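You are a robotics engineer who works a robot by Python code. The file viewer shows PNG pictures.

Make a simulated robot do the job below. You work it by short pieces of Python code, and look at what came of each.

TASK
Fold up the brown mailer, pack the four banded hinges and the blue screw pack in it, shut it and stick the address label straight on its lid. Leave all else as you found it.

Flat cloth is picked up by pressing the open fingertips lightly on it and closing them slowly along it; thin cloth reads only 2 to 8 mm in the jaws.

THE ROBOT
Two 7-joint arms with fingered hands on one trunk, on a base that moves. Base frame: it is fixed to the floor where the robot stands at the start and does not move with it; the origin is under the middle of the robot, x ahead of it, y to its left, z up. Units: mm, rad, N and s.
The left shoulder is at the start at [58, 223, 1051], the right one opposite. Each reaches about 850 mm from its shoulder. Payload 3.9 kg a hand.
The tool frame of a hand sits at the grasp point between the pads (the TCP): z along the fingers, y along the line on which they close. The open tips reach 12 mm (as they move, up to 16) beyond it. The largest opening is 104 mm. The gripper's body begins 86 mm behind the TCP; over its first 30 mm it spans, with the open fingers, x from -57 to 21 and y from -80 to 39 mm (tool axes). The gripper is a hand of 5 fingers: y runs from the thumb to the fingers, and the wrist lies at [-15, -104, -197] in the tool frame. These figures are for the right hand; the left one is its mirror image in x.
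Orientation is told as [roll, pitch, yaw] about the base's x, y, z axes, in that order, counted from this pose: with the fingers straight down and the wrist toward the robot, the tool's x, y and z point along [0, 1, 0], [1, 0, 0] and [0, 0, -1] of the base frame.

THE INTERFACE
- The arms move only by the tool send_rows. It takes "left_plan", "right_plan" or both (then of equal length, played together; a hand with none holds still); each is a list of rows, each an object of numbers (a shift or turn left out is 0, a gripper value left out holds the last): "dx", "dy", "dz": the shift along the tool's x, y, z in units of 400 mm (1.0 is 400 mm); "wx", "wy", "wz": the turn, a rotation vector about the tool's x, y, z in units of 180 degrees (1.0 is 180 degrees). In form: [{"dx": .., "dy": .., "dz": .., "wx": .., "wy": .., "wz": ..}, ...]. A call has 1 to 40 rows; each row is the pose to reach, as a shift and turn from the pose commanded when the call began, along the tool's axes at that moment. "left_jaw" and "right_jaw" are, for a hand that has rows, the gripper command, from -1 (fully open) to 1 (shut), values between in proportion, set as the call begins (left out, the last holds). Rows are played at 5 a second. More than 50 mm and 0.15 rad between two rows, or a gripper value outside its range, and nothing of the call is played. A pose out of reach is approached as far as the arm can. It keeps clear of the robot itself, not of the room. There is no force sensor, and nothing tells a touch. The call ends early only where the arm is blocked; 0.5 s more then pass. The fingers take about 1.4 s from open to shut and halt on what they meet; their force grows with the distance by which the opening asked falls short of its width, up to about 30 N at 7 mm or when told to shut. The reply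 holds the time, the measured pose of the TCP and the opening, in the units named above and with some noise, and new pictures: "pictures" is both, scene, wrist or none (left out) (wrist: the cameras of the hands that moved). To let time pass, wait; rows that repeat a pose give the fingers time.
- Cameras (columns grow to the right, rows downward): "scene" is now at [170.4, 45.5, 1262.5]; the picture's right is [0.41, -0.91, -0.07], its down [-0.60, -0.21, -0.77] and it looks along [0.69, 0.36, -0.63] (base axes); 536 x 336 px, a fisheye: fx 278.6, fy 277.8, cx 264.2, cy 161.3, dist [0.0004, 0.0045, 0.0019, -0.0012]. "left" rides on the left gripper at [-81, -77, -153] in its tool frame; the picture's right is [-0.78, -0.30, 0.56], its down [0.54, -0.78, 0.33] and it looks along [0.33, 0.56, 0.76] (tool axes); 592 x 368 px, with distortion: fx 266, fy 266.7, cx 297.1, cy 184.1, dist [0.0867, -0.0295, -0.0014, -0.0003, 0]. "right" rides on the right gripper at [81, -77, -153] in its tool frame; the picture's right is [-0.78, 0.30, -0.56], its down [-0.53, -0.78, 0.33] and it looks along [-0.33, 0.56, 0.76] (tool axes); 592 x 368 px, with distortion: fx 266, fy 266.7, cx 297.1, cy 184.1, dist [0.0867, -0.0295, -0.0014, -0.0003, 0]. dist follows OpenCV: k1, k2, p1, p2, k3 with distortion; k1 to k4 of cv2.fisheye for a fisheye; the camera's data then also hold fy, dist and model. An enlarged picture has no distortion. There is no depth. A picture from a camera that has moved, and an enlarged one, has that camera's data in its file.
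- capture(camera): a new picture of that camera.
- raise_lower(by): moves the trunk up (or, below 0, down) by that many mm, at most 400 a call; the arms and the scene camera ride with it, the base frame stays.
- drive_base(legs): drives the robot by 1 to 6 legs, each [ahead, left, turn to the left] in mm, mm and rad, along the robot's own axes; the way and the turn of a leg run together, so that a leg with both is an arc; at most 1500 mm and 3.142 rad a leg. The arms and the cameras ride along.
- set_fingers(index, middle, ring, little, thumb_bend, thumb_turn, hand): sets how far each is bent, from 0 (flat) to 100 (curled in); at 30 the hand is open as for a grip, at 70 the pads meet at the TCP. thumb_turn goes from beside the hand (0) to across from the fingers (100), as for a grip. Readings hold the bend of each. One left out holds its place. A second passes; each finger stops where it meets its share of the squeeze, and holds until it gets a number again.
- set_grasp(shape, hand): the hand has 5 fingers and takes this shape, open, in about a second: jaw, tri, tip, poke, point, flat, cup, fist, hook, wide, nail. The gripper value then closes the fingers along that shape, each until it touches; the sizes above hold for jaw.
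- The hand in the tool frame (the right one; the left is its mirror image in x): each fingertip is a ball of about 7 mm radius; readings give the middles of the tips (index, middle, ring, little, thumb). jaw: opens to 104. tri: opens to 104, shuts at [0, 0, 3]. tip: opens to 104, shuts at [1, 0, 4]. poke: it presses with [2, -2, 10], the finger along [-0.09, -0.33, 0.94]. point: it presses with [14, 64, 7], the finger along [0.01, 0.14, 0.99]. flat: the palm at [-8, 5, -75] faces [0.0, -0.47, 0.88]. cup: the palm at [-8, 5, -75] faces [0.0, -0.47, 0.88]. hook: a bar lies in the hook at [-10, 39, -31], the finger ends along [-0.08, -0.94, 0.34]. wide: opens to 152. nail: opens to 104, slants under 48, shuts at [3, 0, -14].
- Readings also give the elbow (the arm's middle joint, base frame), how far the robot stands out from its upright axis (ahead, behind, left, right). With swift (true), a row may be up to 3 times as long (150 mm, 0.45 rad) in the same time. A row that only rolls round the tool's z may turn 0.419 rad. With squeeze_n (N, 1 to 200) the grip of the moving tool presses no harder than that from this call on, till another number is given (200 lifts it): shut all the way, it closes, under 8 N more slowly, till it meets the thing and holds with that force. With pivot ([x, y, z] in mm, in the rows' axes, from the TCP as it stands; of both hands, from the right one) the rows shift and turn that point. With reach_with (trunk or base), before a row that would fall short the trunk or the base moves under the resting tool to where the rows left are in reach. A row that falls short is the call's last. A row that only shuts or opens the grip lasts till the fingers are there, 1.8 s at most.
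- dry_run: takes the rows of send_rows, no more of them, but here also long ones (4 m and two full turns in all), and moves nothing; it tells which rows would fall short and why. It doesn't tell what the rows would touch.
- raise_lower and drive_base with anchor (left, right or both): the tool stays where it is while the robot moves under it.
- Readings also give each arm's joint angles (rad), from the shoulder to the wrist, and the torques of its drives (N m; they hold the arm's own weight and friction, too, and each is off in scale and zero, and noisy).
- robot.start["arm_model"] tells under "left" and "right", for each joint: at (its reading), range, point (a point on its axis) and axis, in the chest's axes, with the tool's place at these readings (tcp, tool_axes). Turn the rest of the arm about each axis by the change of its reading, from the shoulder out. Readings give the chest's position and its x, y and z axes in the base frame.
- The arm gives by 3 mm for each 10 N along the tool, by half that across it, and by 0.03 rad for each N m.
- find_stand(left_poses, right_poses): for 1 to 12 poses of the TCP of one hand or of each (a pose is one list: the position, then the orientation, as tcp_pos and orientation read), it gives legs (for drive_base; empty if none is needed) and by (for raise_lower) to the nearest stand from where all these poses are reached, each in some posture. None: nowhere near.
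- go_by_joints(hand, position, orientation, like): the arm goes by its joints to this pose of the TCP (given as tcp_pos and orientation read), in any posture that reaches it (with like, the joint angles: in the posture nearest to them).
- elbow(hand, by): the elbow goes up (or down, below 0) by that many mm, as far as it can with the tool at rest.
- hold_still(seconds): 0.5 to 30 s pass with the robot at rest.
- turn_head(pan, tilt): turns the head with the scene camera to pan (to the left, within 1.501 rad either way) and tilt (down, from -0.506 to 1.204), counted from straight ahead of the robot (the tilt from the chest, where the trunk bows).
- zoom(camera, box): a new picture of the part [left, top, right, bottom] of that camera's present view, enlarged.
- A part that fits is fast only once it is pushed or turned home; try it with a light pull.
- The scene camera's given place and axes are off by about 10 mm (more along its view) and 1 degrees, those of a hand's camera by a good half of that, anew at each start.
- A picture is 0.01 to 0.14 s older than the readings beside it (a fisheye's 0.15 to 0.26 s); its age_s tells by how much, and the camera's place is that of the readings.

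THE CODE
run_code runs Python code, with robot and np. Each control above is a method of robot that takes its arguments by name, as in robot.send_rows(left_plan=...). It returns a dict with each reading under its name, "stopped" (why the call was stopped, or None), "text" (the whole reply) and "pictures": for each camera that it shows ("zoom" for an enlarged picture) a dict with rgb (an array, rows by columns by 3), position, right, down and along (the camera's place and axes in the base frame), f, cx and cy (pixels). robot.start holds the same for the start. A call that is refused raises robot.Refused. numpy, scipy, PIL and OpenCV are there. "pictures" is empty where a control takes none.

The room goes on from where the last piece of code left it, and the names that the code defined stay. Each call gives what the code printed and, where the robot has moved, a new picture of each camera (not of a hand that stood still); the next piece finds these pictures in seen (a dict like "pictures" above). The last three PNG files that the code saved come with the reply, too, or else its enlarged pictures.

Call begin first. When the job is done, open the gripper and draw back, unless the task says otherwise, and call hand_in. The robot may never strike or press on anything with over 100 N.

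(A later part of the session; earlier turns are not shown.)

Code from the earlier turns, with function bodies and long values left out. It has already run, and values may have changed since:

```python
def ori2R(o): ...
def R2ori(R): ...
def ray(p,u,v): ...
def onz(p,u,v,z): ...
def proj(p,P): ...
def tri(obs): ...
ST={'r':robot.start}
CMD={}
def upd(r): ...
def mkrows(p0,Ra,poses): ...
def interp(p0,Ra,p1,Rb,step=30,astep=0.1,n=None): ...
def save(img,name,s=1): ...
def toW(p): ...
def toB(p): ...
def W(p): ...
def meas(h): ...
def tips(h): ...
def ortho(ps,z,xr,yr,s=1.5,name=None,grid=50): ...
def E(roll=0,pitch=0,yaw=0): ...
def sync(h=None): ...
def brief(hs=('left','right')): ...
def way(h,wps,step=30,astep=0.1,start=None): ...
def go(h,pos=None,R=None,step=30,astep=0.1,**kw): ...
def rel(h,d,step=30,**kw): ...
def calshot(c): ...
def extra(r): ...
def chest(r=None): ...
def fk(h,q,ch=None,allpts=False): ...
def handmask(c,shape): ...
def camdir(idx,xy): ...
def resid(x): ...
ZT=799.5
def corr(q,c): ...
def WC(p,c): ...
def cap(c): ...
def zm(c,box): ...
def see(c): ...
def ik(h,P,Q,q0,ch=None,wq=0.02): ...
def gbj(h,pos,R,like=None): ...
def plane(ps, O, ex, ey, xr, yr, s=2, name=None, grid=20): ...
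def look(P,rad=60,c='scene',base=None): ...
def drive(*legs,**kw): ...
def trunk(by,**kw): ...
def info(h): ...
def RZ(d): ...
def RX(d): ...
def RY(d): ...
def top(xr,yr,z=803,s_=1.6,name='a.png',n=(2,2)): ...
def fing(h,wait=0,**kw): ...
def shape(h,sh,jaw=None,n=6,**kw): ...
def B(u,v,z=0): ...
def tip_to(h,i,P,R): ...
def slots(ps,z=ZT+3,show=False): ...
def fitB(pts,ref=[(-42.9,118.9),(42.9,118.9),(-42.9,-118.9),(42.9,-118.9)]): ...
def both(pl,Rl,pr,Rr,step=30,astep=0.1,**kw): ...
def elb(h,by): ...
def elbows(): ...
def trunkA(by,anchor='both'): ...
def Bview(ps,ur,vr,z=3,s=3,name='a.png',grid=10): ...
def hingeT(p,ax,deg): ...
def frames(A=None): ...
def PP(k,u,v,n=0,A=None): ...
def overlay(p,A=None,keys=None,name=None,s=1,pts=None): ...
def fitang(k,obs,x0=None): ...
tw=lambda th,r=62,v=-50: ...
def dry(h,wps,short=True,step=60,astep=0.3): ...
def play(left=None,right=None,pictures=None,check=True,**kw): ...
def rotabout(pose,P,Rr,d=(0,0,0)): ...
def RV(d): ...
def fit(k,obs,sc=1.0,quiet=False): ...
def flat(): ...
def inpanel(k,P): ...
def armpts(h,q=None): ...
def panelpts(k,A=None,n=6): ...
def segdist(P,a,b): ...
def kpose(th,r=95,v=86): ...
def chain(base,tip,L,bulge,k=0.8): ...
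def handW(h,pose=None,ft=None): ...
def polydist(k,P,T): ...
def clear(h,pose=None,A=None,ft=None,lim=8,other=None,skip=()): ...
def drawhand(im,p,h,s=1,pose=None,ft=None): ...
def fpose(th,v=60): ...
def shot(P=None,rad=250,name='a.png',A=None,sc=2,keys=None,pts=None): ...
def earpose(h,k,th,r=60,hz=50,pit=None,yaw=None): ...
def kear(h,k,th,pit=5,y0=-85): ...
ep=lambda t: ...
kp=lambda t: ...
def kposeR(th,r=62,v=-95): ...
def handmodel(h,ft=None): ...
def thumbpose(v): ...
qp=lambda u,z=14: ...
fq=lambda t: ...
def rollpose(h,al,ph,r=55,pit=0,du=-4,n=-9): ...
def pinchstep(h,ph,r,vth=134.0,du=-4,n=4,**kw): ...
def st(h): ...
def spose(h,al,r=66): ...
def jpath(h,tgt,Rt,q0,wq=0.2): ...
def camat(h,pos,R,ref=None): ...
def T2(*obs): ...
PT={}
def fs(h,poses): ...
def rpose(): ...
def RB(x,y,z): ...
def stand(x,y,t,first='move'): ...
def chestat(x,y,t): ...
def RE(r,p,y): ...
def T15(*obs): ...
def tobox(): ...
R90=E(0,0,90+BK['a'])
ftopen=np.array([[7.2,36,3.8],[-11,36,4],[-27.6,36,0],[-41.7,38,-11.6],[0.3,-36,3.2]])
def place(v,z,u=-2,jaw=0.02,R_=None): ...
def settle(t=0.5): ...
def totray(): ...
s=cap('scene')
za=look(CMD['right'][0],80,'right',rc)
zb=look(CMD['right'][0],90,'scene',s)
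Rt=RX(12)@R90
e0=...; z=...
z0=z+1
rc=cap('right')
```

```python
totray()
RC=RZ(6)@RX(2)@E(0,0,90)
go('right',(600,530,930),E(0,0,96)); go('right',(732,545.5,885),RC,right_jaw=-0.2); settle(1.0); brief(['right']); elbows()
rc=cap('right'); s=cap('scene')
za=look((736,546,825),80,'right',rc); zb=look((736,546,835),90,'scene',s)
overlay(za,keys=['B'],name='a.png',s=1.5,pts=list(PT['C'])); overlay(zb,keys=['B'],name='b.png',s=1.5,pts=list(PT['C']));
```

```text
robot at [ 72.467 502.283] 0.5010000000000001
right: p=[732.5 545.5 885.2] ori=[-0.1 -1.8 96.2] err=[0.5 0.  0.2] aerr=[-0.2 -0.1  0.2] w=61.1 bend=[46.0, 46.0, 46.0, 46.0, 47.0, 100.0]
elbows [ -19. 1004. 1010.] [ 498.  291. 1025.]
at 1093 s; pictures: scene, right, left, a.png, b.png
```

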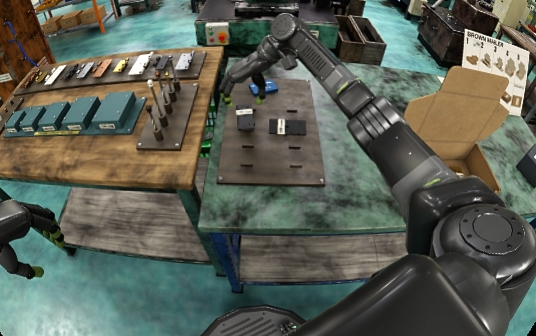

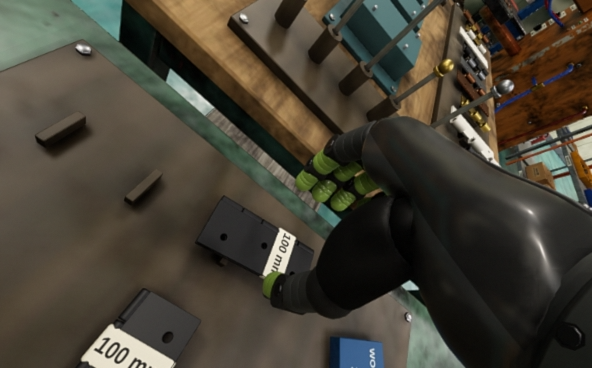

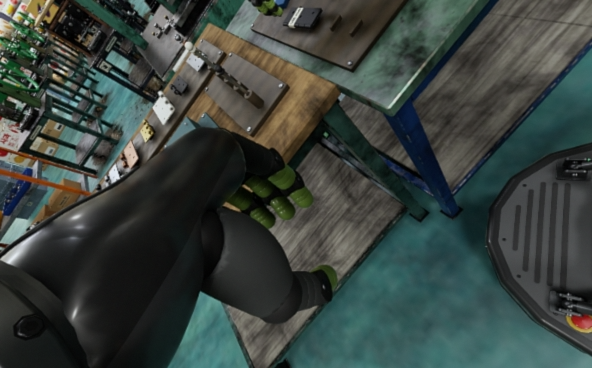

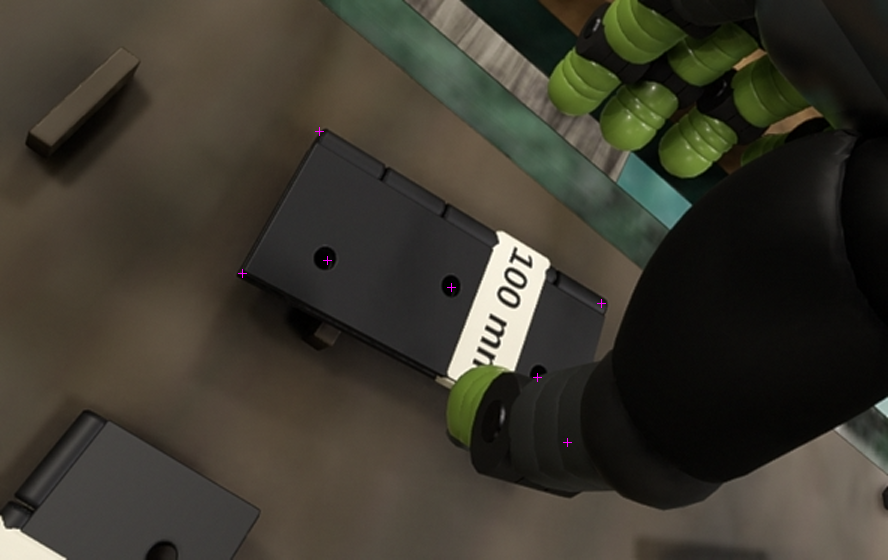

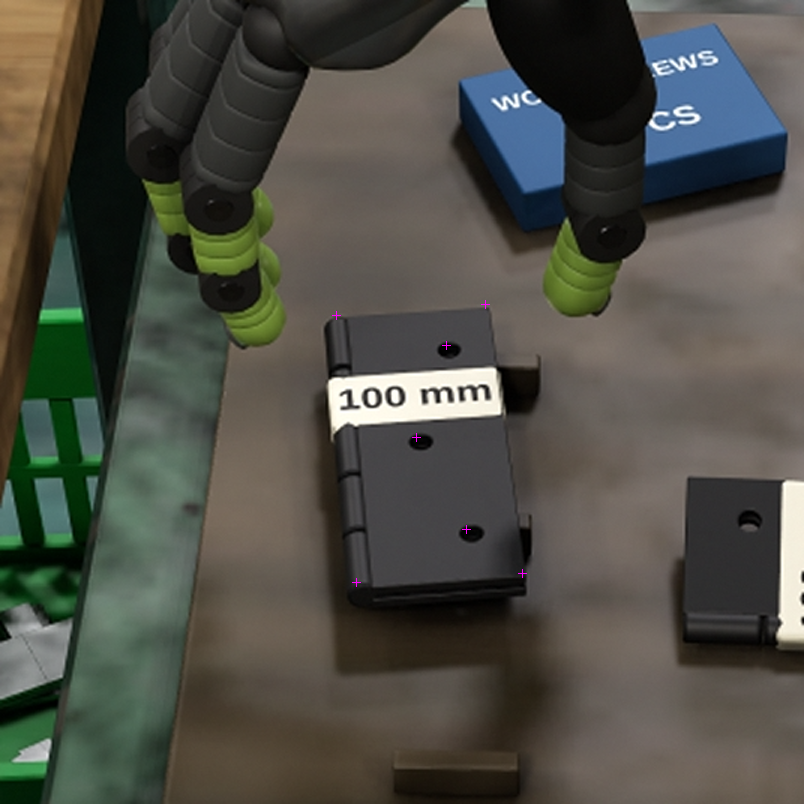

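```python
go('right',(732,545,840),RC); settle(0.5)
for z in (828,825,823.5):
    go('right',(732,545,z),RC); settle(0.5); e=meas('right')[0]-CMD['right'][0]
    print(z,e.round(1),tips('right')[[0,1,4]][:,1:].round(1).tolist())
go('right',None,None,right_jaw=1,squeeze_n=18); settle(1.2); brief(['right']); print(tips('right').round(1))
rel('right',[0,0,16],step=5); settle(1.5); brief(['right']);print(tips('right').round(1))
rc=cap('right'); s=cap('scene')
za=look(CMD['right'][0],80,'right',rc); zb=look(CMD['right'][0],90,'scene',s)
save(za['rgb'],'a.png',1.5); save(zb['rgb'],'b.png',1.5)
```

```text
828 [-0.7  1.6  1.1] [[583.5, 826.4], [585.2, 826.4], [507.4, 825.1]]
825 [-1.1  0.9  0.3] [[582.8, 822.6], [584.5, 822.6], [506.7, 821.3]]
823.5 [-1.4 -0.6  1.1] [[581.3, 821.8], [583.0, 821.8], [506.5, 820.2]]
right: p=[731.3 544.9 822.5] ori=[ 0.  -1.8 96.3] err=[-0.7 -0.1 -1. ] aerr=[-0.2 -0.   0.3] w=11.1 bend=[70.0, 70.0, 63.0, 69.0, 76.0, 100.0]
[[723.8 553.1 820.5]
 [742.3 554.9 819.9]
 [756.5 564.7 823.1]
 [772.5 560.3 834.8]
 [730.8 542.3 823.1]]
right: p=[731.6 545.7 838.7] ori=[-0.2 -1.8 96.4] err=[-0.4  0.7 -0.8] aerr=[-0.1 -0.2  0.4] w=3.4 bend=[70.0, 71.0, 67.0, 71.0, 71.0, 100.0]
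[[726.6 552.9 836. ]
 [740.8 550.4 836.4]
 [757.1 561.2 840.9]
 [772.4 553.7 850.7]
 [732.  546.7 839.5]]
at 1105 s; pictures: scene, right, a.png, b.png
```

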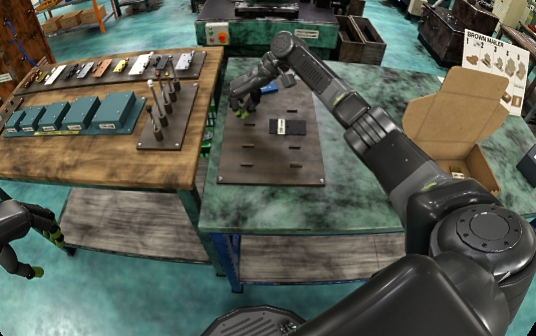

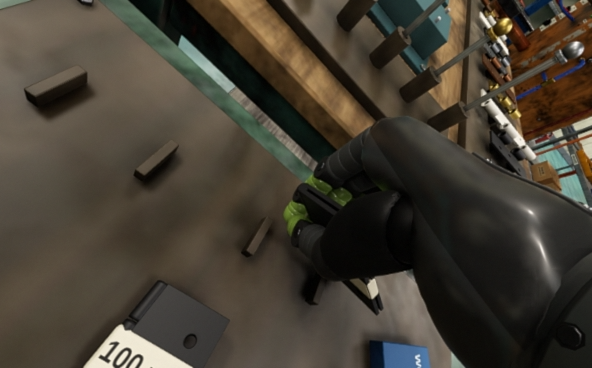

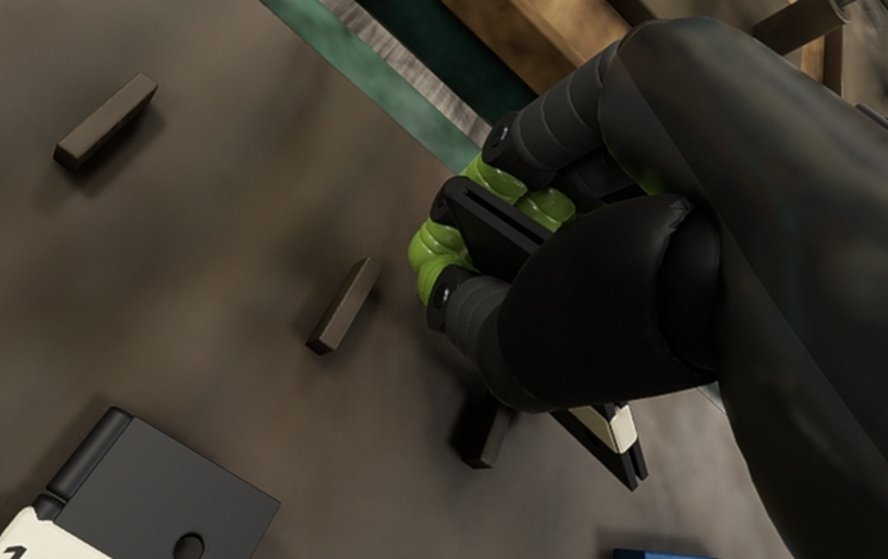

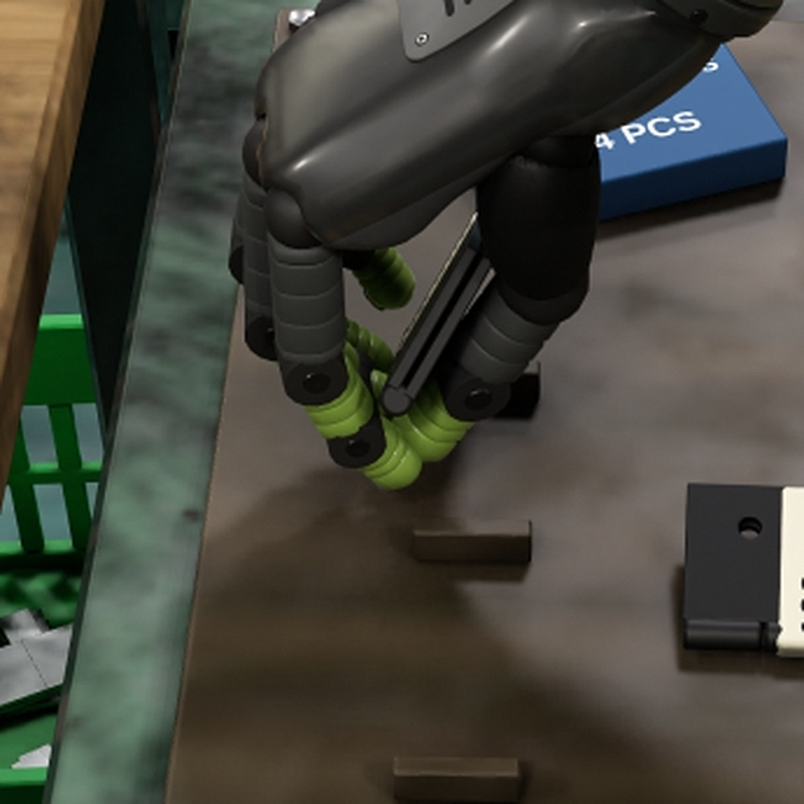

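```python
X,e=T15((za,458,188),(zb,397,400)); print(X.round(1),e)
def atdist(p,u,v,P0,L):
    o,d=ray(p,u,v); b=d@(o-P0); c=(o-P0)@(o-P0)-L*L; D=b*b-c
    return [ (o+d*(-b+s*np.sqrt(max(D,0)))).round(1) for s in (-1,1)]
print(atdist(za,640/1.5,482/1.5,X,107))
lc=cap('left'); zl=look(CMD['right'][0]+[30,0,0],110,'left',lc); save(zl['rgb'],'a.png',1.5)
print(proj(lc,CMD['right'][0]))
```

```text
[709.9 549.1 868. ] [1.6, 1.6]
[array([705.8, 475.4, 945.6]), array([812.5, 530.2, 844.2])]
[[298.729  12.345]]
at 1105 s; pictures: a.png
```

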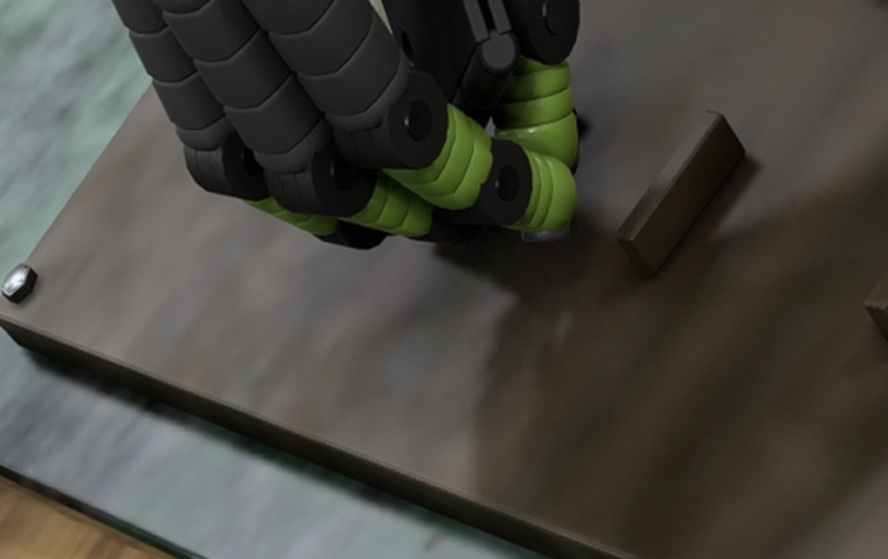

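```python
go('right',(720,563,836),RC,step=4); settle(0.5)
go('right',(720,563,825),RC,step=3); settle(0.5)
for j in (0.7,0.4,0.1,-0.25):
    go('right',None,None,right_jaw=j); settle(0.6)
brief(['right'])
rc=cap('right'); s=cap('scene')
za=look((750,550,825),90,'right',rc); zb=look((745,550,830),90,'scene',s)
save(za['rgb'],'a.png',1.5); save(zb['rgb'],'b.png',1.5)
```

```text
right: p=[716.6 574.5 826.3] ori=[-0.2 -2.6 96.6] err=[-3.4 11.5  1.3] aerr=[ 0.7 -0.2  0.6] w=61.9 bend=[45.0, 45.0, 45.0, 45.0, 40.0, 100.0]
at 1121 s; pictures: scene, right, a.png, b.png
```

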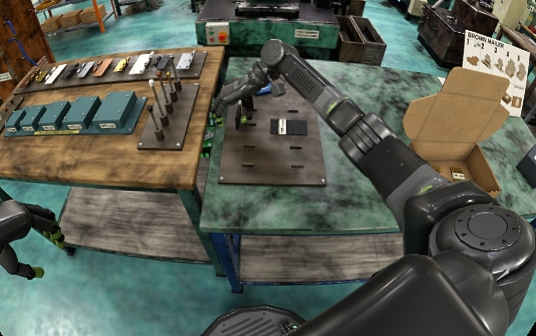

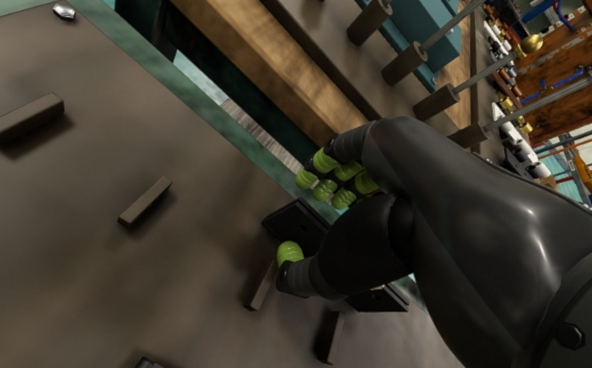

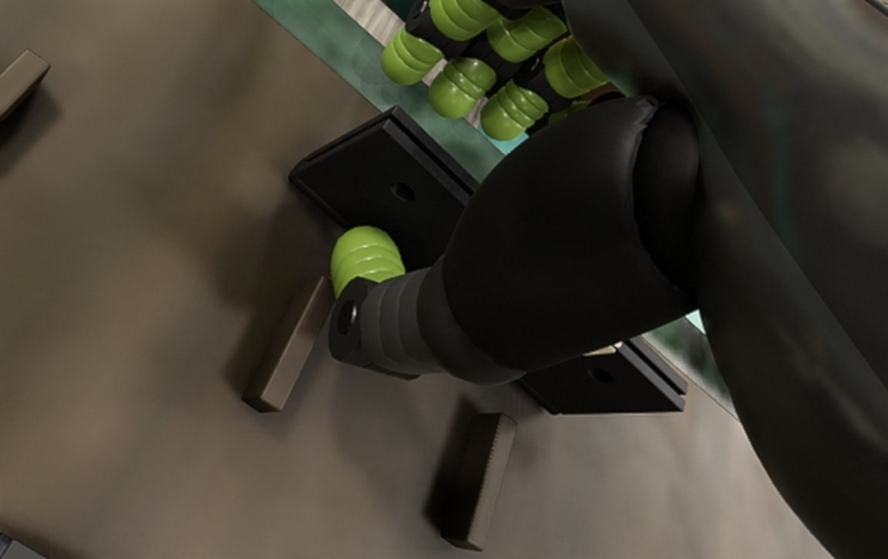

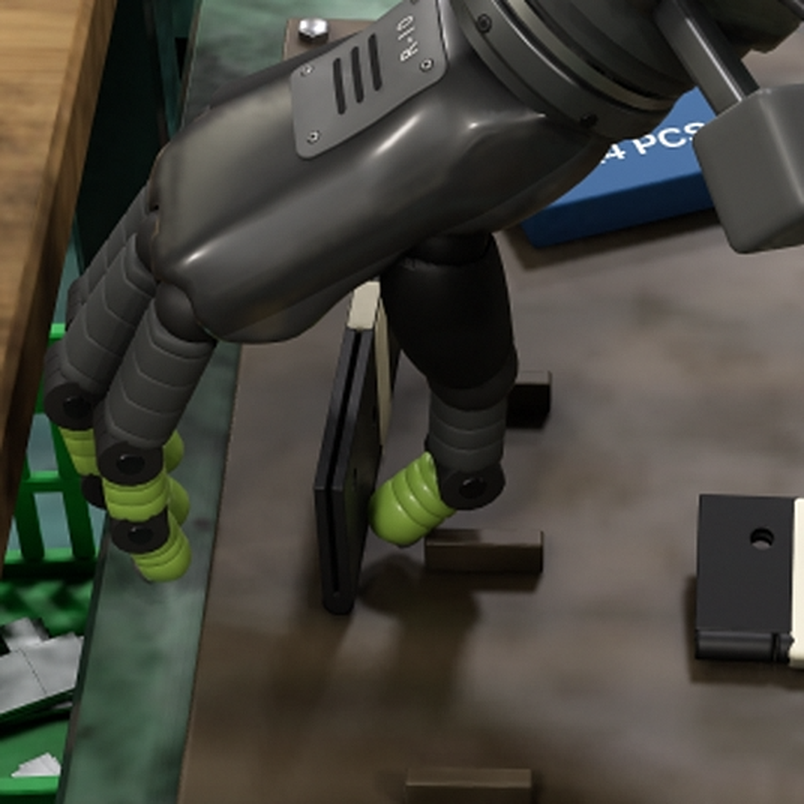

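```python
print(tips('right').round(1))
for a,b in (((296,178),(337,600)),((392,112),(331,490))):
    X,e=T15((za,*a),(zb,*b)); print(X.round(1),e)
go('right',(719,569,827),RC,right_jaw=0.55); settle(1.2); brief(['right']); print(tips('right').round(1))
rc=cap('right'); s=cap('scene')
za=look((750,550,825),90,'right',rc); zb=look((745,550,830),90,'scene',s)
save(za['rgb'],'a.png',1.5); save(zb['rgb'],'b.png',1.5)
```

```text
[[706.4 613.6 824.2]
 [722.8 614.1 824.4]
 [739.8 617.3 828.3]
 [753.5 620.8 840.8]
 [718.5 556.8 826.5]]
[699.7 568.6 812.5] [0.4, 0.4]
[696.  568.3 855.8] [2.2, 2.2]
right: p=[718.1 573.3 827. ] ori=[-0.2 -1.9 96.4] err=[-0.9  4.3  0. ] aerr=[-0.1 -0.2  0.4] w=21.5 bend=[60.0, 61.0, 61.0, 61.0, 63.0, 100.0]
[[709.1 592.5 824. ]
 [727.7 593.4 823.3]
 [744.1 595.4 827.7]
 [758.7 598.7 839.7]
 [719.9 556.6 823.3]]
at 1123 s; pictures: scene, right, a.png, b.png
```

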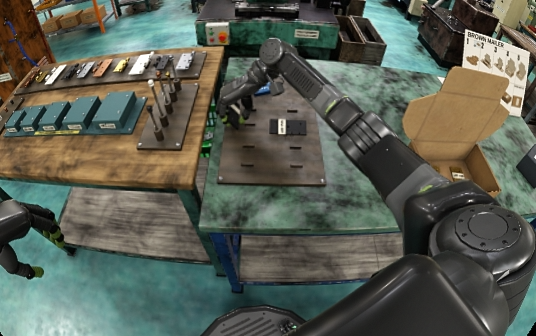

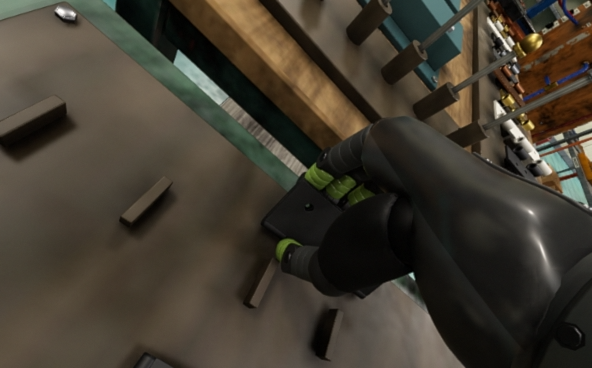

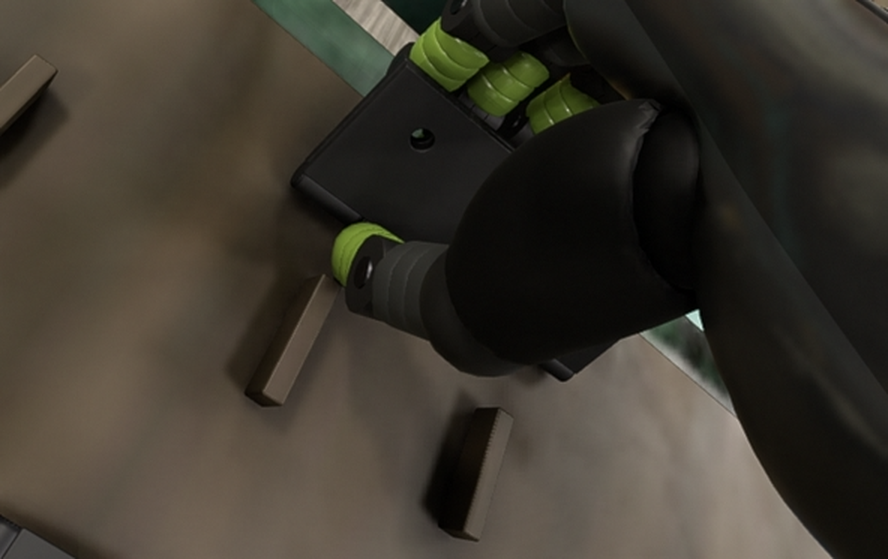

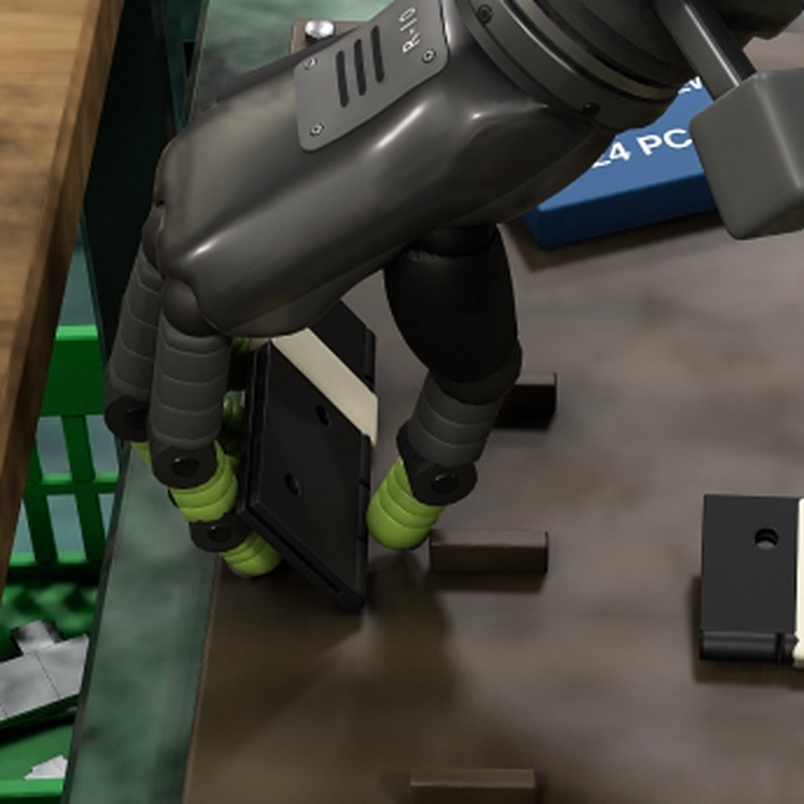

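```python
go('right',(719,575,828),RC); settle(0.5); brief(['right'])
go('right',(740,577,828),RC,step=4); settle(0.5); brief(['right'])
rc=cap('right'); s=cap('scene')
za=look((750,570,825),90,'right',rc); zb=look((745,570,830),90,'scene',s)
save(za['rgb'],'a.png',1.5); save(zb['rgb'],'b.png',1.5)
```

```text
right: p=[718.6 578.9 827.6] ori=[-0.1 -1.9 96.4] err=[-0.4  3.9 -0.4] aerr=[-0.1 -0.1  0.4] w=23.1 bend=[60.0, 61.0, 61.0, 61.0, 61.0, 100.0]
right: p=[740.7 577.2 827.3] ori=[-0.1 -1.9 96.3] err=[ 0.7  0.2 -0.7] aerr=[-0.1 -0.1  0.3] w=22.6 bend=[60.0, 61.0, 61.0, 61.0, 61.0, 100.0]
at 1126 s; pictures: scene, right, a.png, b.png
```

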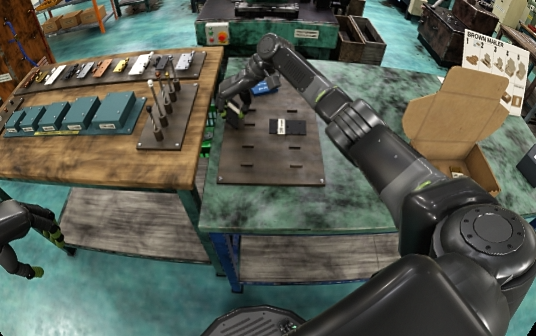

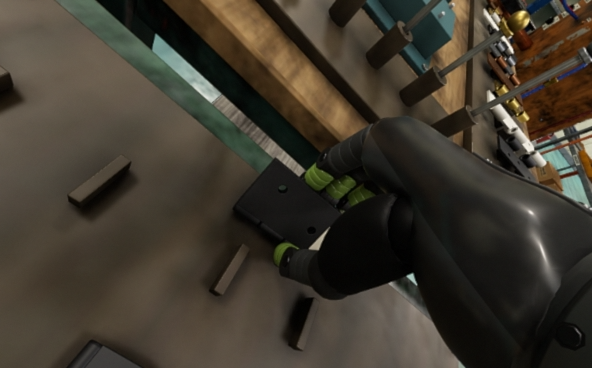

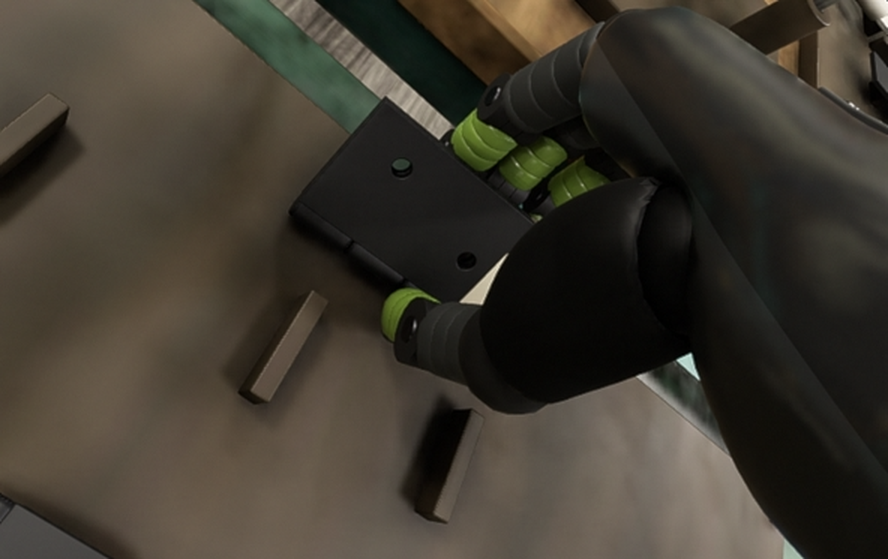

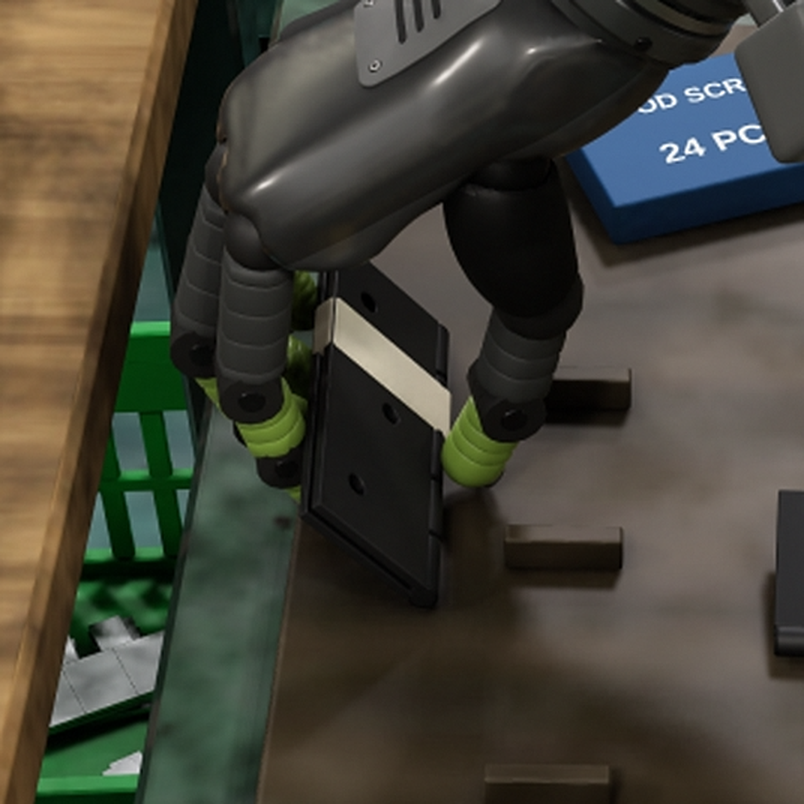

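```python
RC0=E(0,0,94)
go('right',(741,571,833),RC0,step=4); settle(0.5)
go('right',None,None,right_jaw=1,squeeze_n=15); settle(1.2); brief(['right']); print(tips('right').round(1))
go('right',None,None,right_jaw=1,squeeze_n=25); settle(0.5)
rel('right',[0,-5,16],step=5); settle(1.0); brief(['right']);print(tips('right').round(1))
rc=cap('right'); s=cap('scene')
za=look(CMD['right'][0],80,'right',rc); zb=look(CMD['right'][0],90,'scene',s)
save(za['rgb'],'a.png',1.5); save(zb['rgb'],'b.png',1.5)
```

```text
right: p=[742.5 570.9 832.6] ori=[ 0.2 -0.2 94.1] err=[ 1.5 -0.1 -0.4] aerr=[0.2 0.2 0.1] w=1.5 bend=[69.0, 70.0, 71.0, 65.0, 68.0, 100.0]
[[737.2 577.3 829.5]
 [752.6 577.8 830.1]
 [770.1 575.6 831.6]
 [783.4 590.  844.5]
 [742.1 559.8 829.5]]
right: p=[739.2 566.4 849.4] ori=[ 0.2 -0.2 94.1] err=[-1.8  0.4  0.4] aerr=[0.2 0.2 0.1] w=0.0 bend=[67.0, 71.0, 71.0, 69.0, 68.0, 100.0]
[[732.9 574.5 844.5]
 [749.3 571.9 846.3]
 [766.3 569.9 849.3]
 [780.2 581.5 862.5]
 [738.  556.2 845.4]]
at 1134 s; pictures: scene, right, a.png, b.png
```

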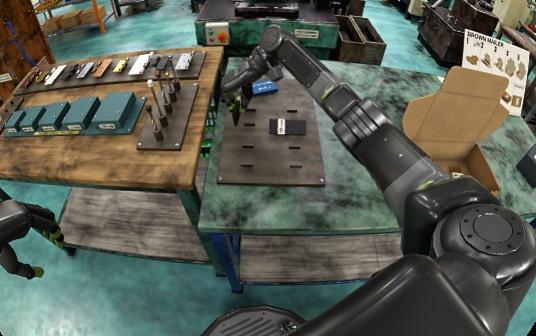

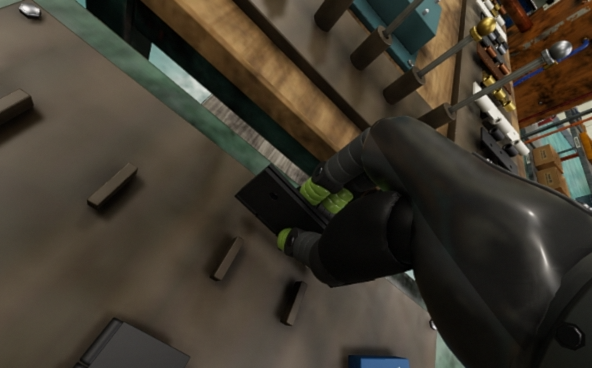

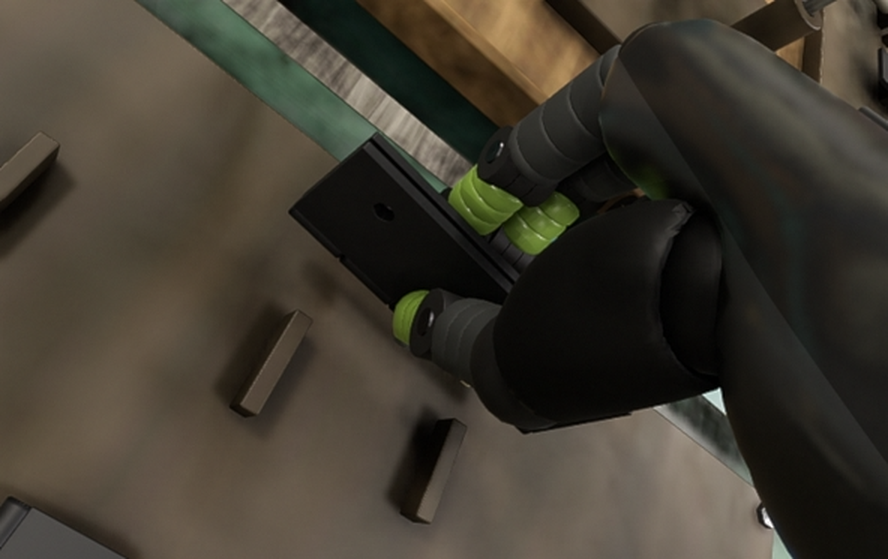

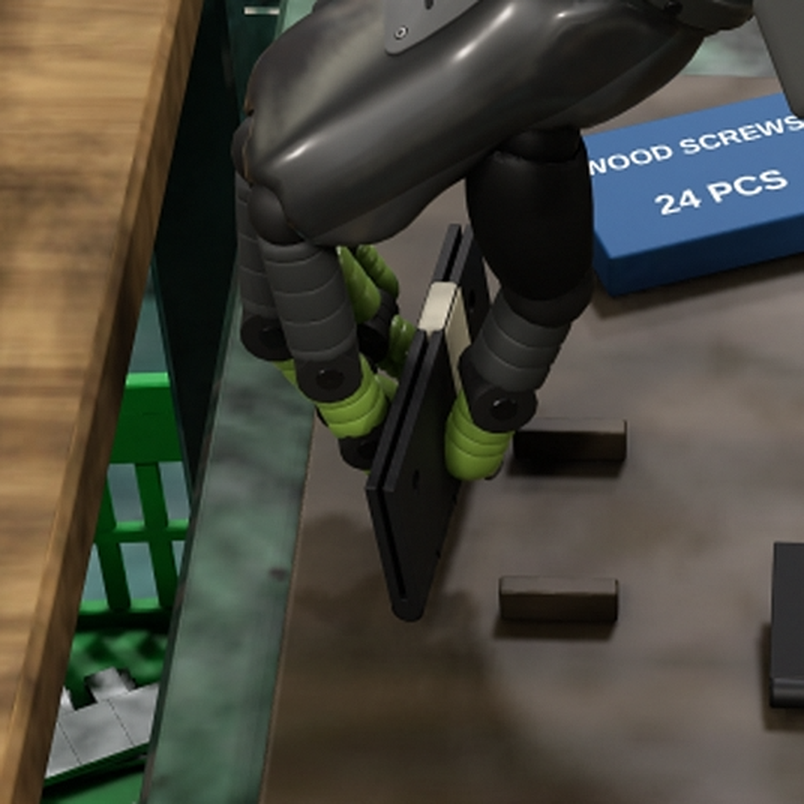

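```python
p0,R0_=meas('right')
for a,b in (((292,210),(406,612)),((376,135),(368,488)),((366,148),(388,489)),((527,431),(472,228))):
    X,e=T15((za,*a),(zb,*b)); print(X.round(1),e,(R0_.T@(X-p0)).round(1))
go('right',(700,540,900),None,step=15)
tobox(); brief(['right'])
go('right',B(-3,-12,135),RZ(10)@R90); settle(0.5); brief(['right'])
rc=cap('right'); s=cap('scene')
za=look(CMD['right'][0],80,'right',rc); zb=look(CMD['right'][0],90,'scene',s)
save(za['rgb'],'a.png',1.5); save(zb['rgb'],'b.png',1.5)
```

```text
[697.3 568.7 827.2] [0.1, 0.1] [41.6  5.3 22.3]
[697.5 575.7 869. ] [1.0, 1.0] [ 41.   12.3 -19.4]
[697.1 570.9 868.9] [0.9, 0.9] [ 41.7   7.6 -19.4]
[773.3 544.9 873.1] [12.0, 12.0] [-32.4 -23.8 -23.8]
robot at [ 22.392 168.839] 0.0050000000000000044
right: p=[468.4   1.5 961. ] ori=[ 0.1  0.  70.6] err=[0. 0. 0.] aerr=[0. 0. 0.] w=0.0 bend=[69.0, 70.0, 71.0, 69.0, 68.0, 100.0]
right: p=[517.4 -22.6 933.9] ori=[ 0.1  0.1 99.9] err=[ 0.4 -0.6 -0.6] aerr=[-0.1  0.1 -0.1] w=0.0 bend=[70.0, 70.0, 71.0, 69.0, 68.0, 100.0]
at 1145 s; pictures: scene, right, left, a.png, b.png
```

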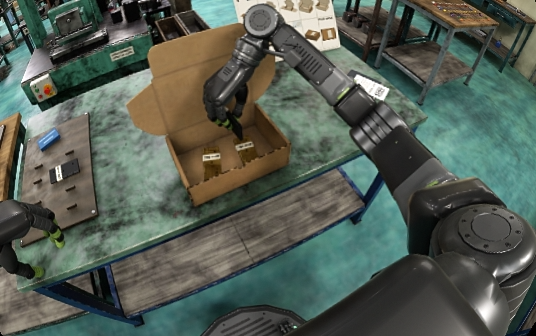

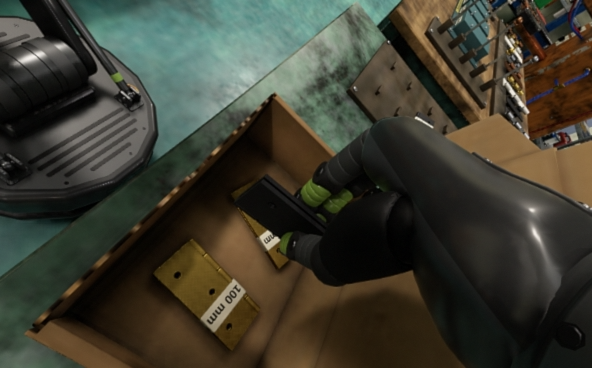

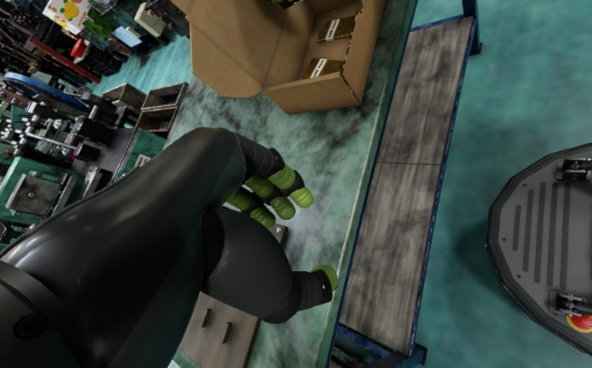

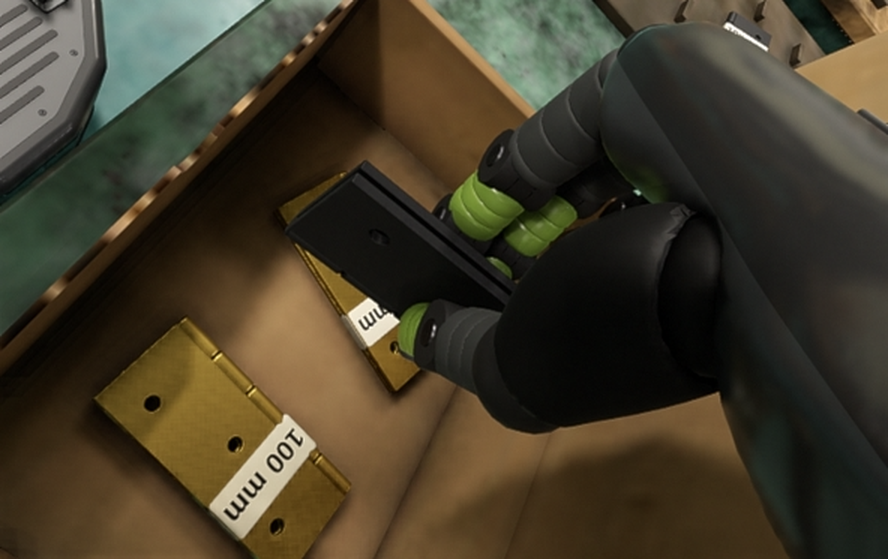

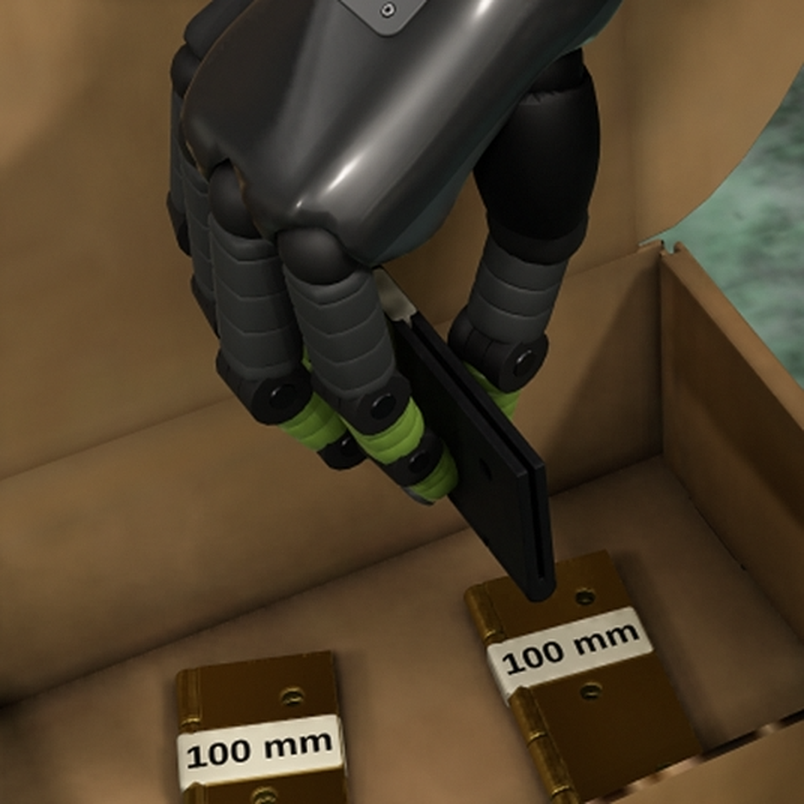

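```python
p0,R0_=meas('right'); Q=[]
for a,b in (((291,228),(541,590)),((367,162),(521,476)),((356,171),(542,464))):
    X,e=T15((za,*a),(zb,*b)); Q.append(X); print(inpanel('B',X).round(1),e,(R0_.T@(X-p0)).round(1))
for uv in ((186,320),(350,487),(95,398),(277,210),(393,390)): print(inpanel('B',onz(za,uv[0]/1.5,uv[1]/1.5,ZT+9)).round(1))
print([inpanel('B',t).round(1) for t in tips('right')])
```

```text
[-44.5 -19.5 112.5] [1.1, 1.1] [42.5  0.5 20.4]
[-46.  -15.4 154.2] [2.1, 2.1] [ 43.3   4.7 -21.3]
[-46.8 -20.4 156. ] [1.8, 1.8] [ 45.   -0.1 -23. ]
[-40.7 -26.4   7.5]
[ 56.1 -39.4   7.5]
[-47.7 -66.9   7.5]
[-41.2  36.3   7.5]
[51.8  5.   7.5]
[array([ -8.4,  -7.5, 129.3]), array([  7.4,  -4.2, 129.1]), array([ 24.7,  -4.8, 133.4]), array([ 36.6,   6.6, 146. ]), array([  0.9, -23.5, 130.2])]
at 1145 s; pictures: none, as the robot has not moved
```

```python
Rc=RZ(-5)@R90
go('right',B(-3,-15,60),Rc,step=20); settle(0.5)
for z in (36,32,30,28,26,24):
    go('right',B(-3,-15,z),Rc); settle(0.5); e=meas('right')[0]-CMD['right'][0]; print(z,e.round(1),ST['r']['right_width'])
    if z==36: e0=e
    if e[2]-e0[2]>1.2: break
z0=z+1.5
go('right',B(-3,-15,z0+2),Rc); go('right',B(-3,24,z0+2),R90,step=4); settle(0.5); st('right')
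go('right',B(-3,-19,z0+2),RZ(-5)@RX(-10)@R90,step=8); settle(0.5); st('right')
rc=cap('right'); s=cap('scene')
za=look(CMD['right'][0],90,'right',rc); zb=look(CMD['right'][0],110,'scene',s)
save(za['rgb'],'a.png',1.5); save(zb['rgb'],'b.png',1.5)
```

```text
36 [ 0.3 -0.2 -0.8] 0.0
32 [-0.8  0.5 -0.1] 0.0
30 [-1.1  1.  -1.7] 0.0
28 [ 0.5  1.4 -1.1] 0.0
26 [ 0.1  0.7 -0.7] 0.0
24 [ 0.1  0.4 -0.7] 0.0
0.0 [[31.4, 21.7], [29.2, 20.5], [30.0, 24.8], [14.1, 22.3]] err [-0.7 -0.3 -1. ] other [ 0.3  0.2 -0.1]
0.0 [[-10.6, 21.4], [-14.5, 20.6], [-14.5, 24.9], [-27.9, 25.0]] err [0.7 0.9 0. ] other [ 0.4  0.2 -0.1]
at 1160 s; pictures: scene, right, a.png, b.png
```

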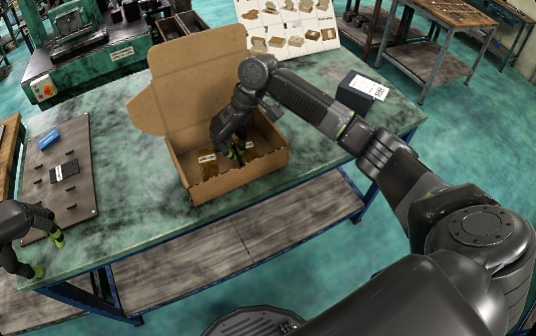

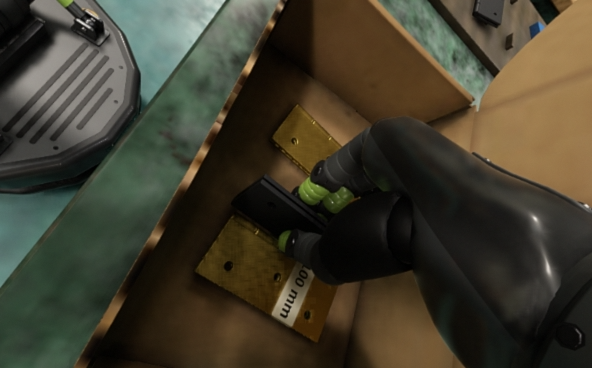

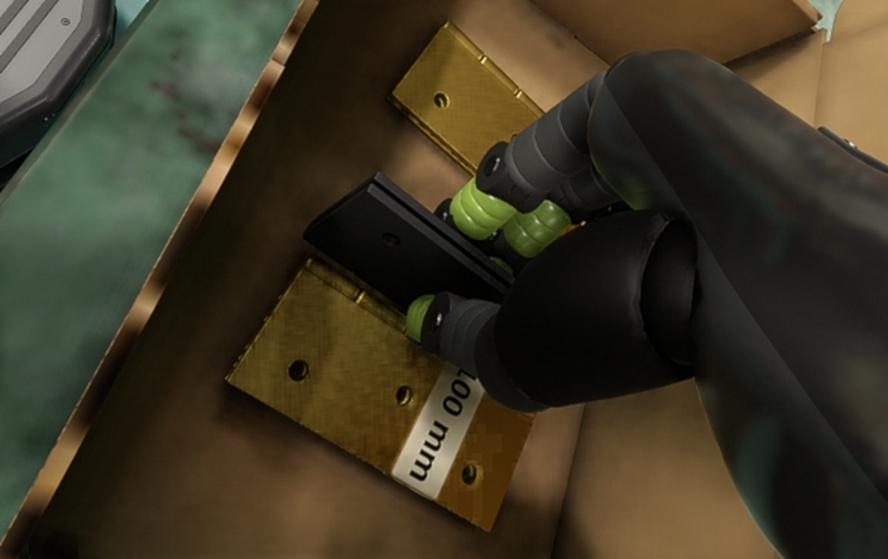

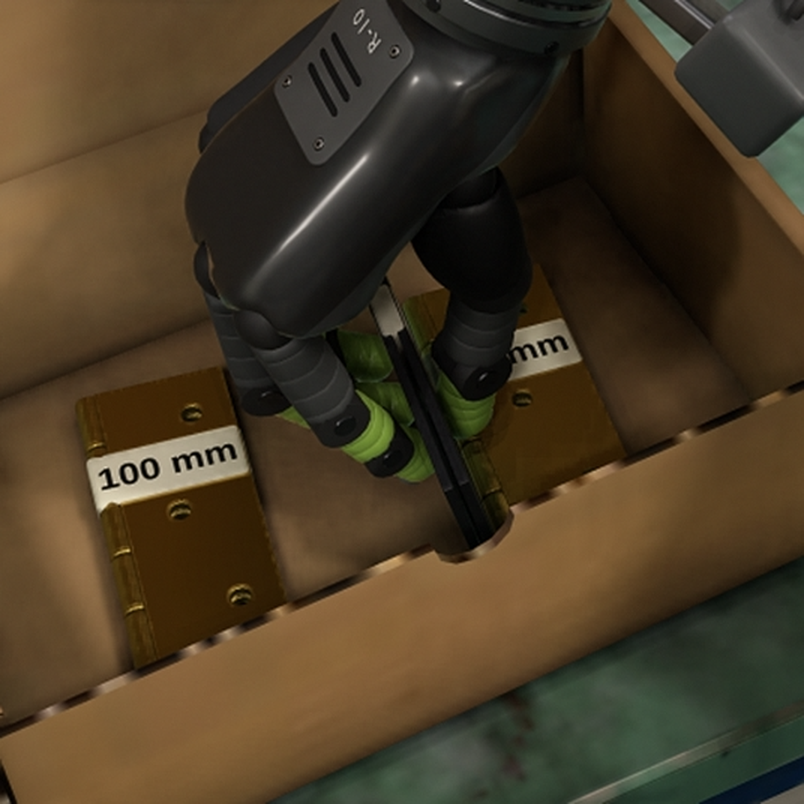

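```python
go('right',B(-3,-17,24.5),RZ(-5)@RX(-12)@R90); settle(0.5); st('right')
go('right',B(-3,-12,25),RZ(-5)@RX(-8)@R90,right_jaw=0.55); settle(0.7); st('right')
go('right',B(-3,-6,25),RZ(-5)@RX(-3)@R90,right_jaw=0.2); settle(0.7); st('right')
go('right',B(-3,2,25),RZ(-5)@R90,right_jaw=-0.1); settle(0.7); st('right')
rc=cap('right'); save(look(CMD['right'][0],90,'right',rc)['rgb'],'b.png',1.5)
go('right',B(-3,4,55),R90,step=8); go('right',B(0,0,135),R90,step=20)
go('right',RB(430,-250,980),RE(0,0,70)); settle(0.5)
z1=shot(B(0,0,30),160,'a.png',keys=['B','F'])
```

```text
0.0 [[-10.8, 17.6], [-14.8, 16.8], [-14.5, 20.9], [-28.0, 21.8]] err [ 1.2 -1.2 -0.6] other [ 0.2  0.3 -0.1]
24.8 [[6.4, 16.5], [4.1, 16.2], [4.2, 18.9], [-33.7, 22.5]] err [ 0.2 -1.3 -0.8] other [0.1 0.4 0. ]
41.1 [[20.3, 17.6], [19.2, 18.2], [17.8, 21.4], [-37.2, 22.4]] err [ 1.  -1.6 -0.4] other [0.2 0.3 0. ]
56.8 [[37.7, 20.3], [34.6, 19.5], [34.3, 23.1], [-35.6, 20.9]] err [-0.4 -1.2  0.1] other [0.1 0.2 0. ]
at 1171 s; pictures: scene, right, b.png, a.png
```

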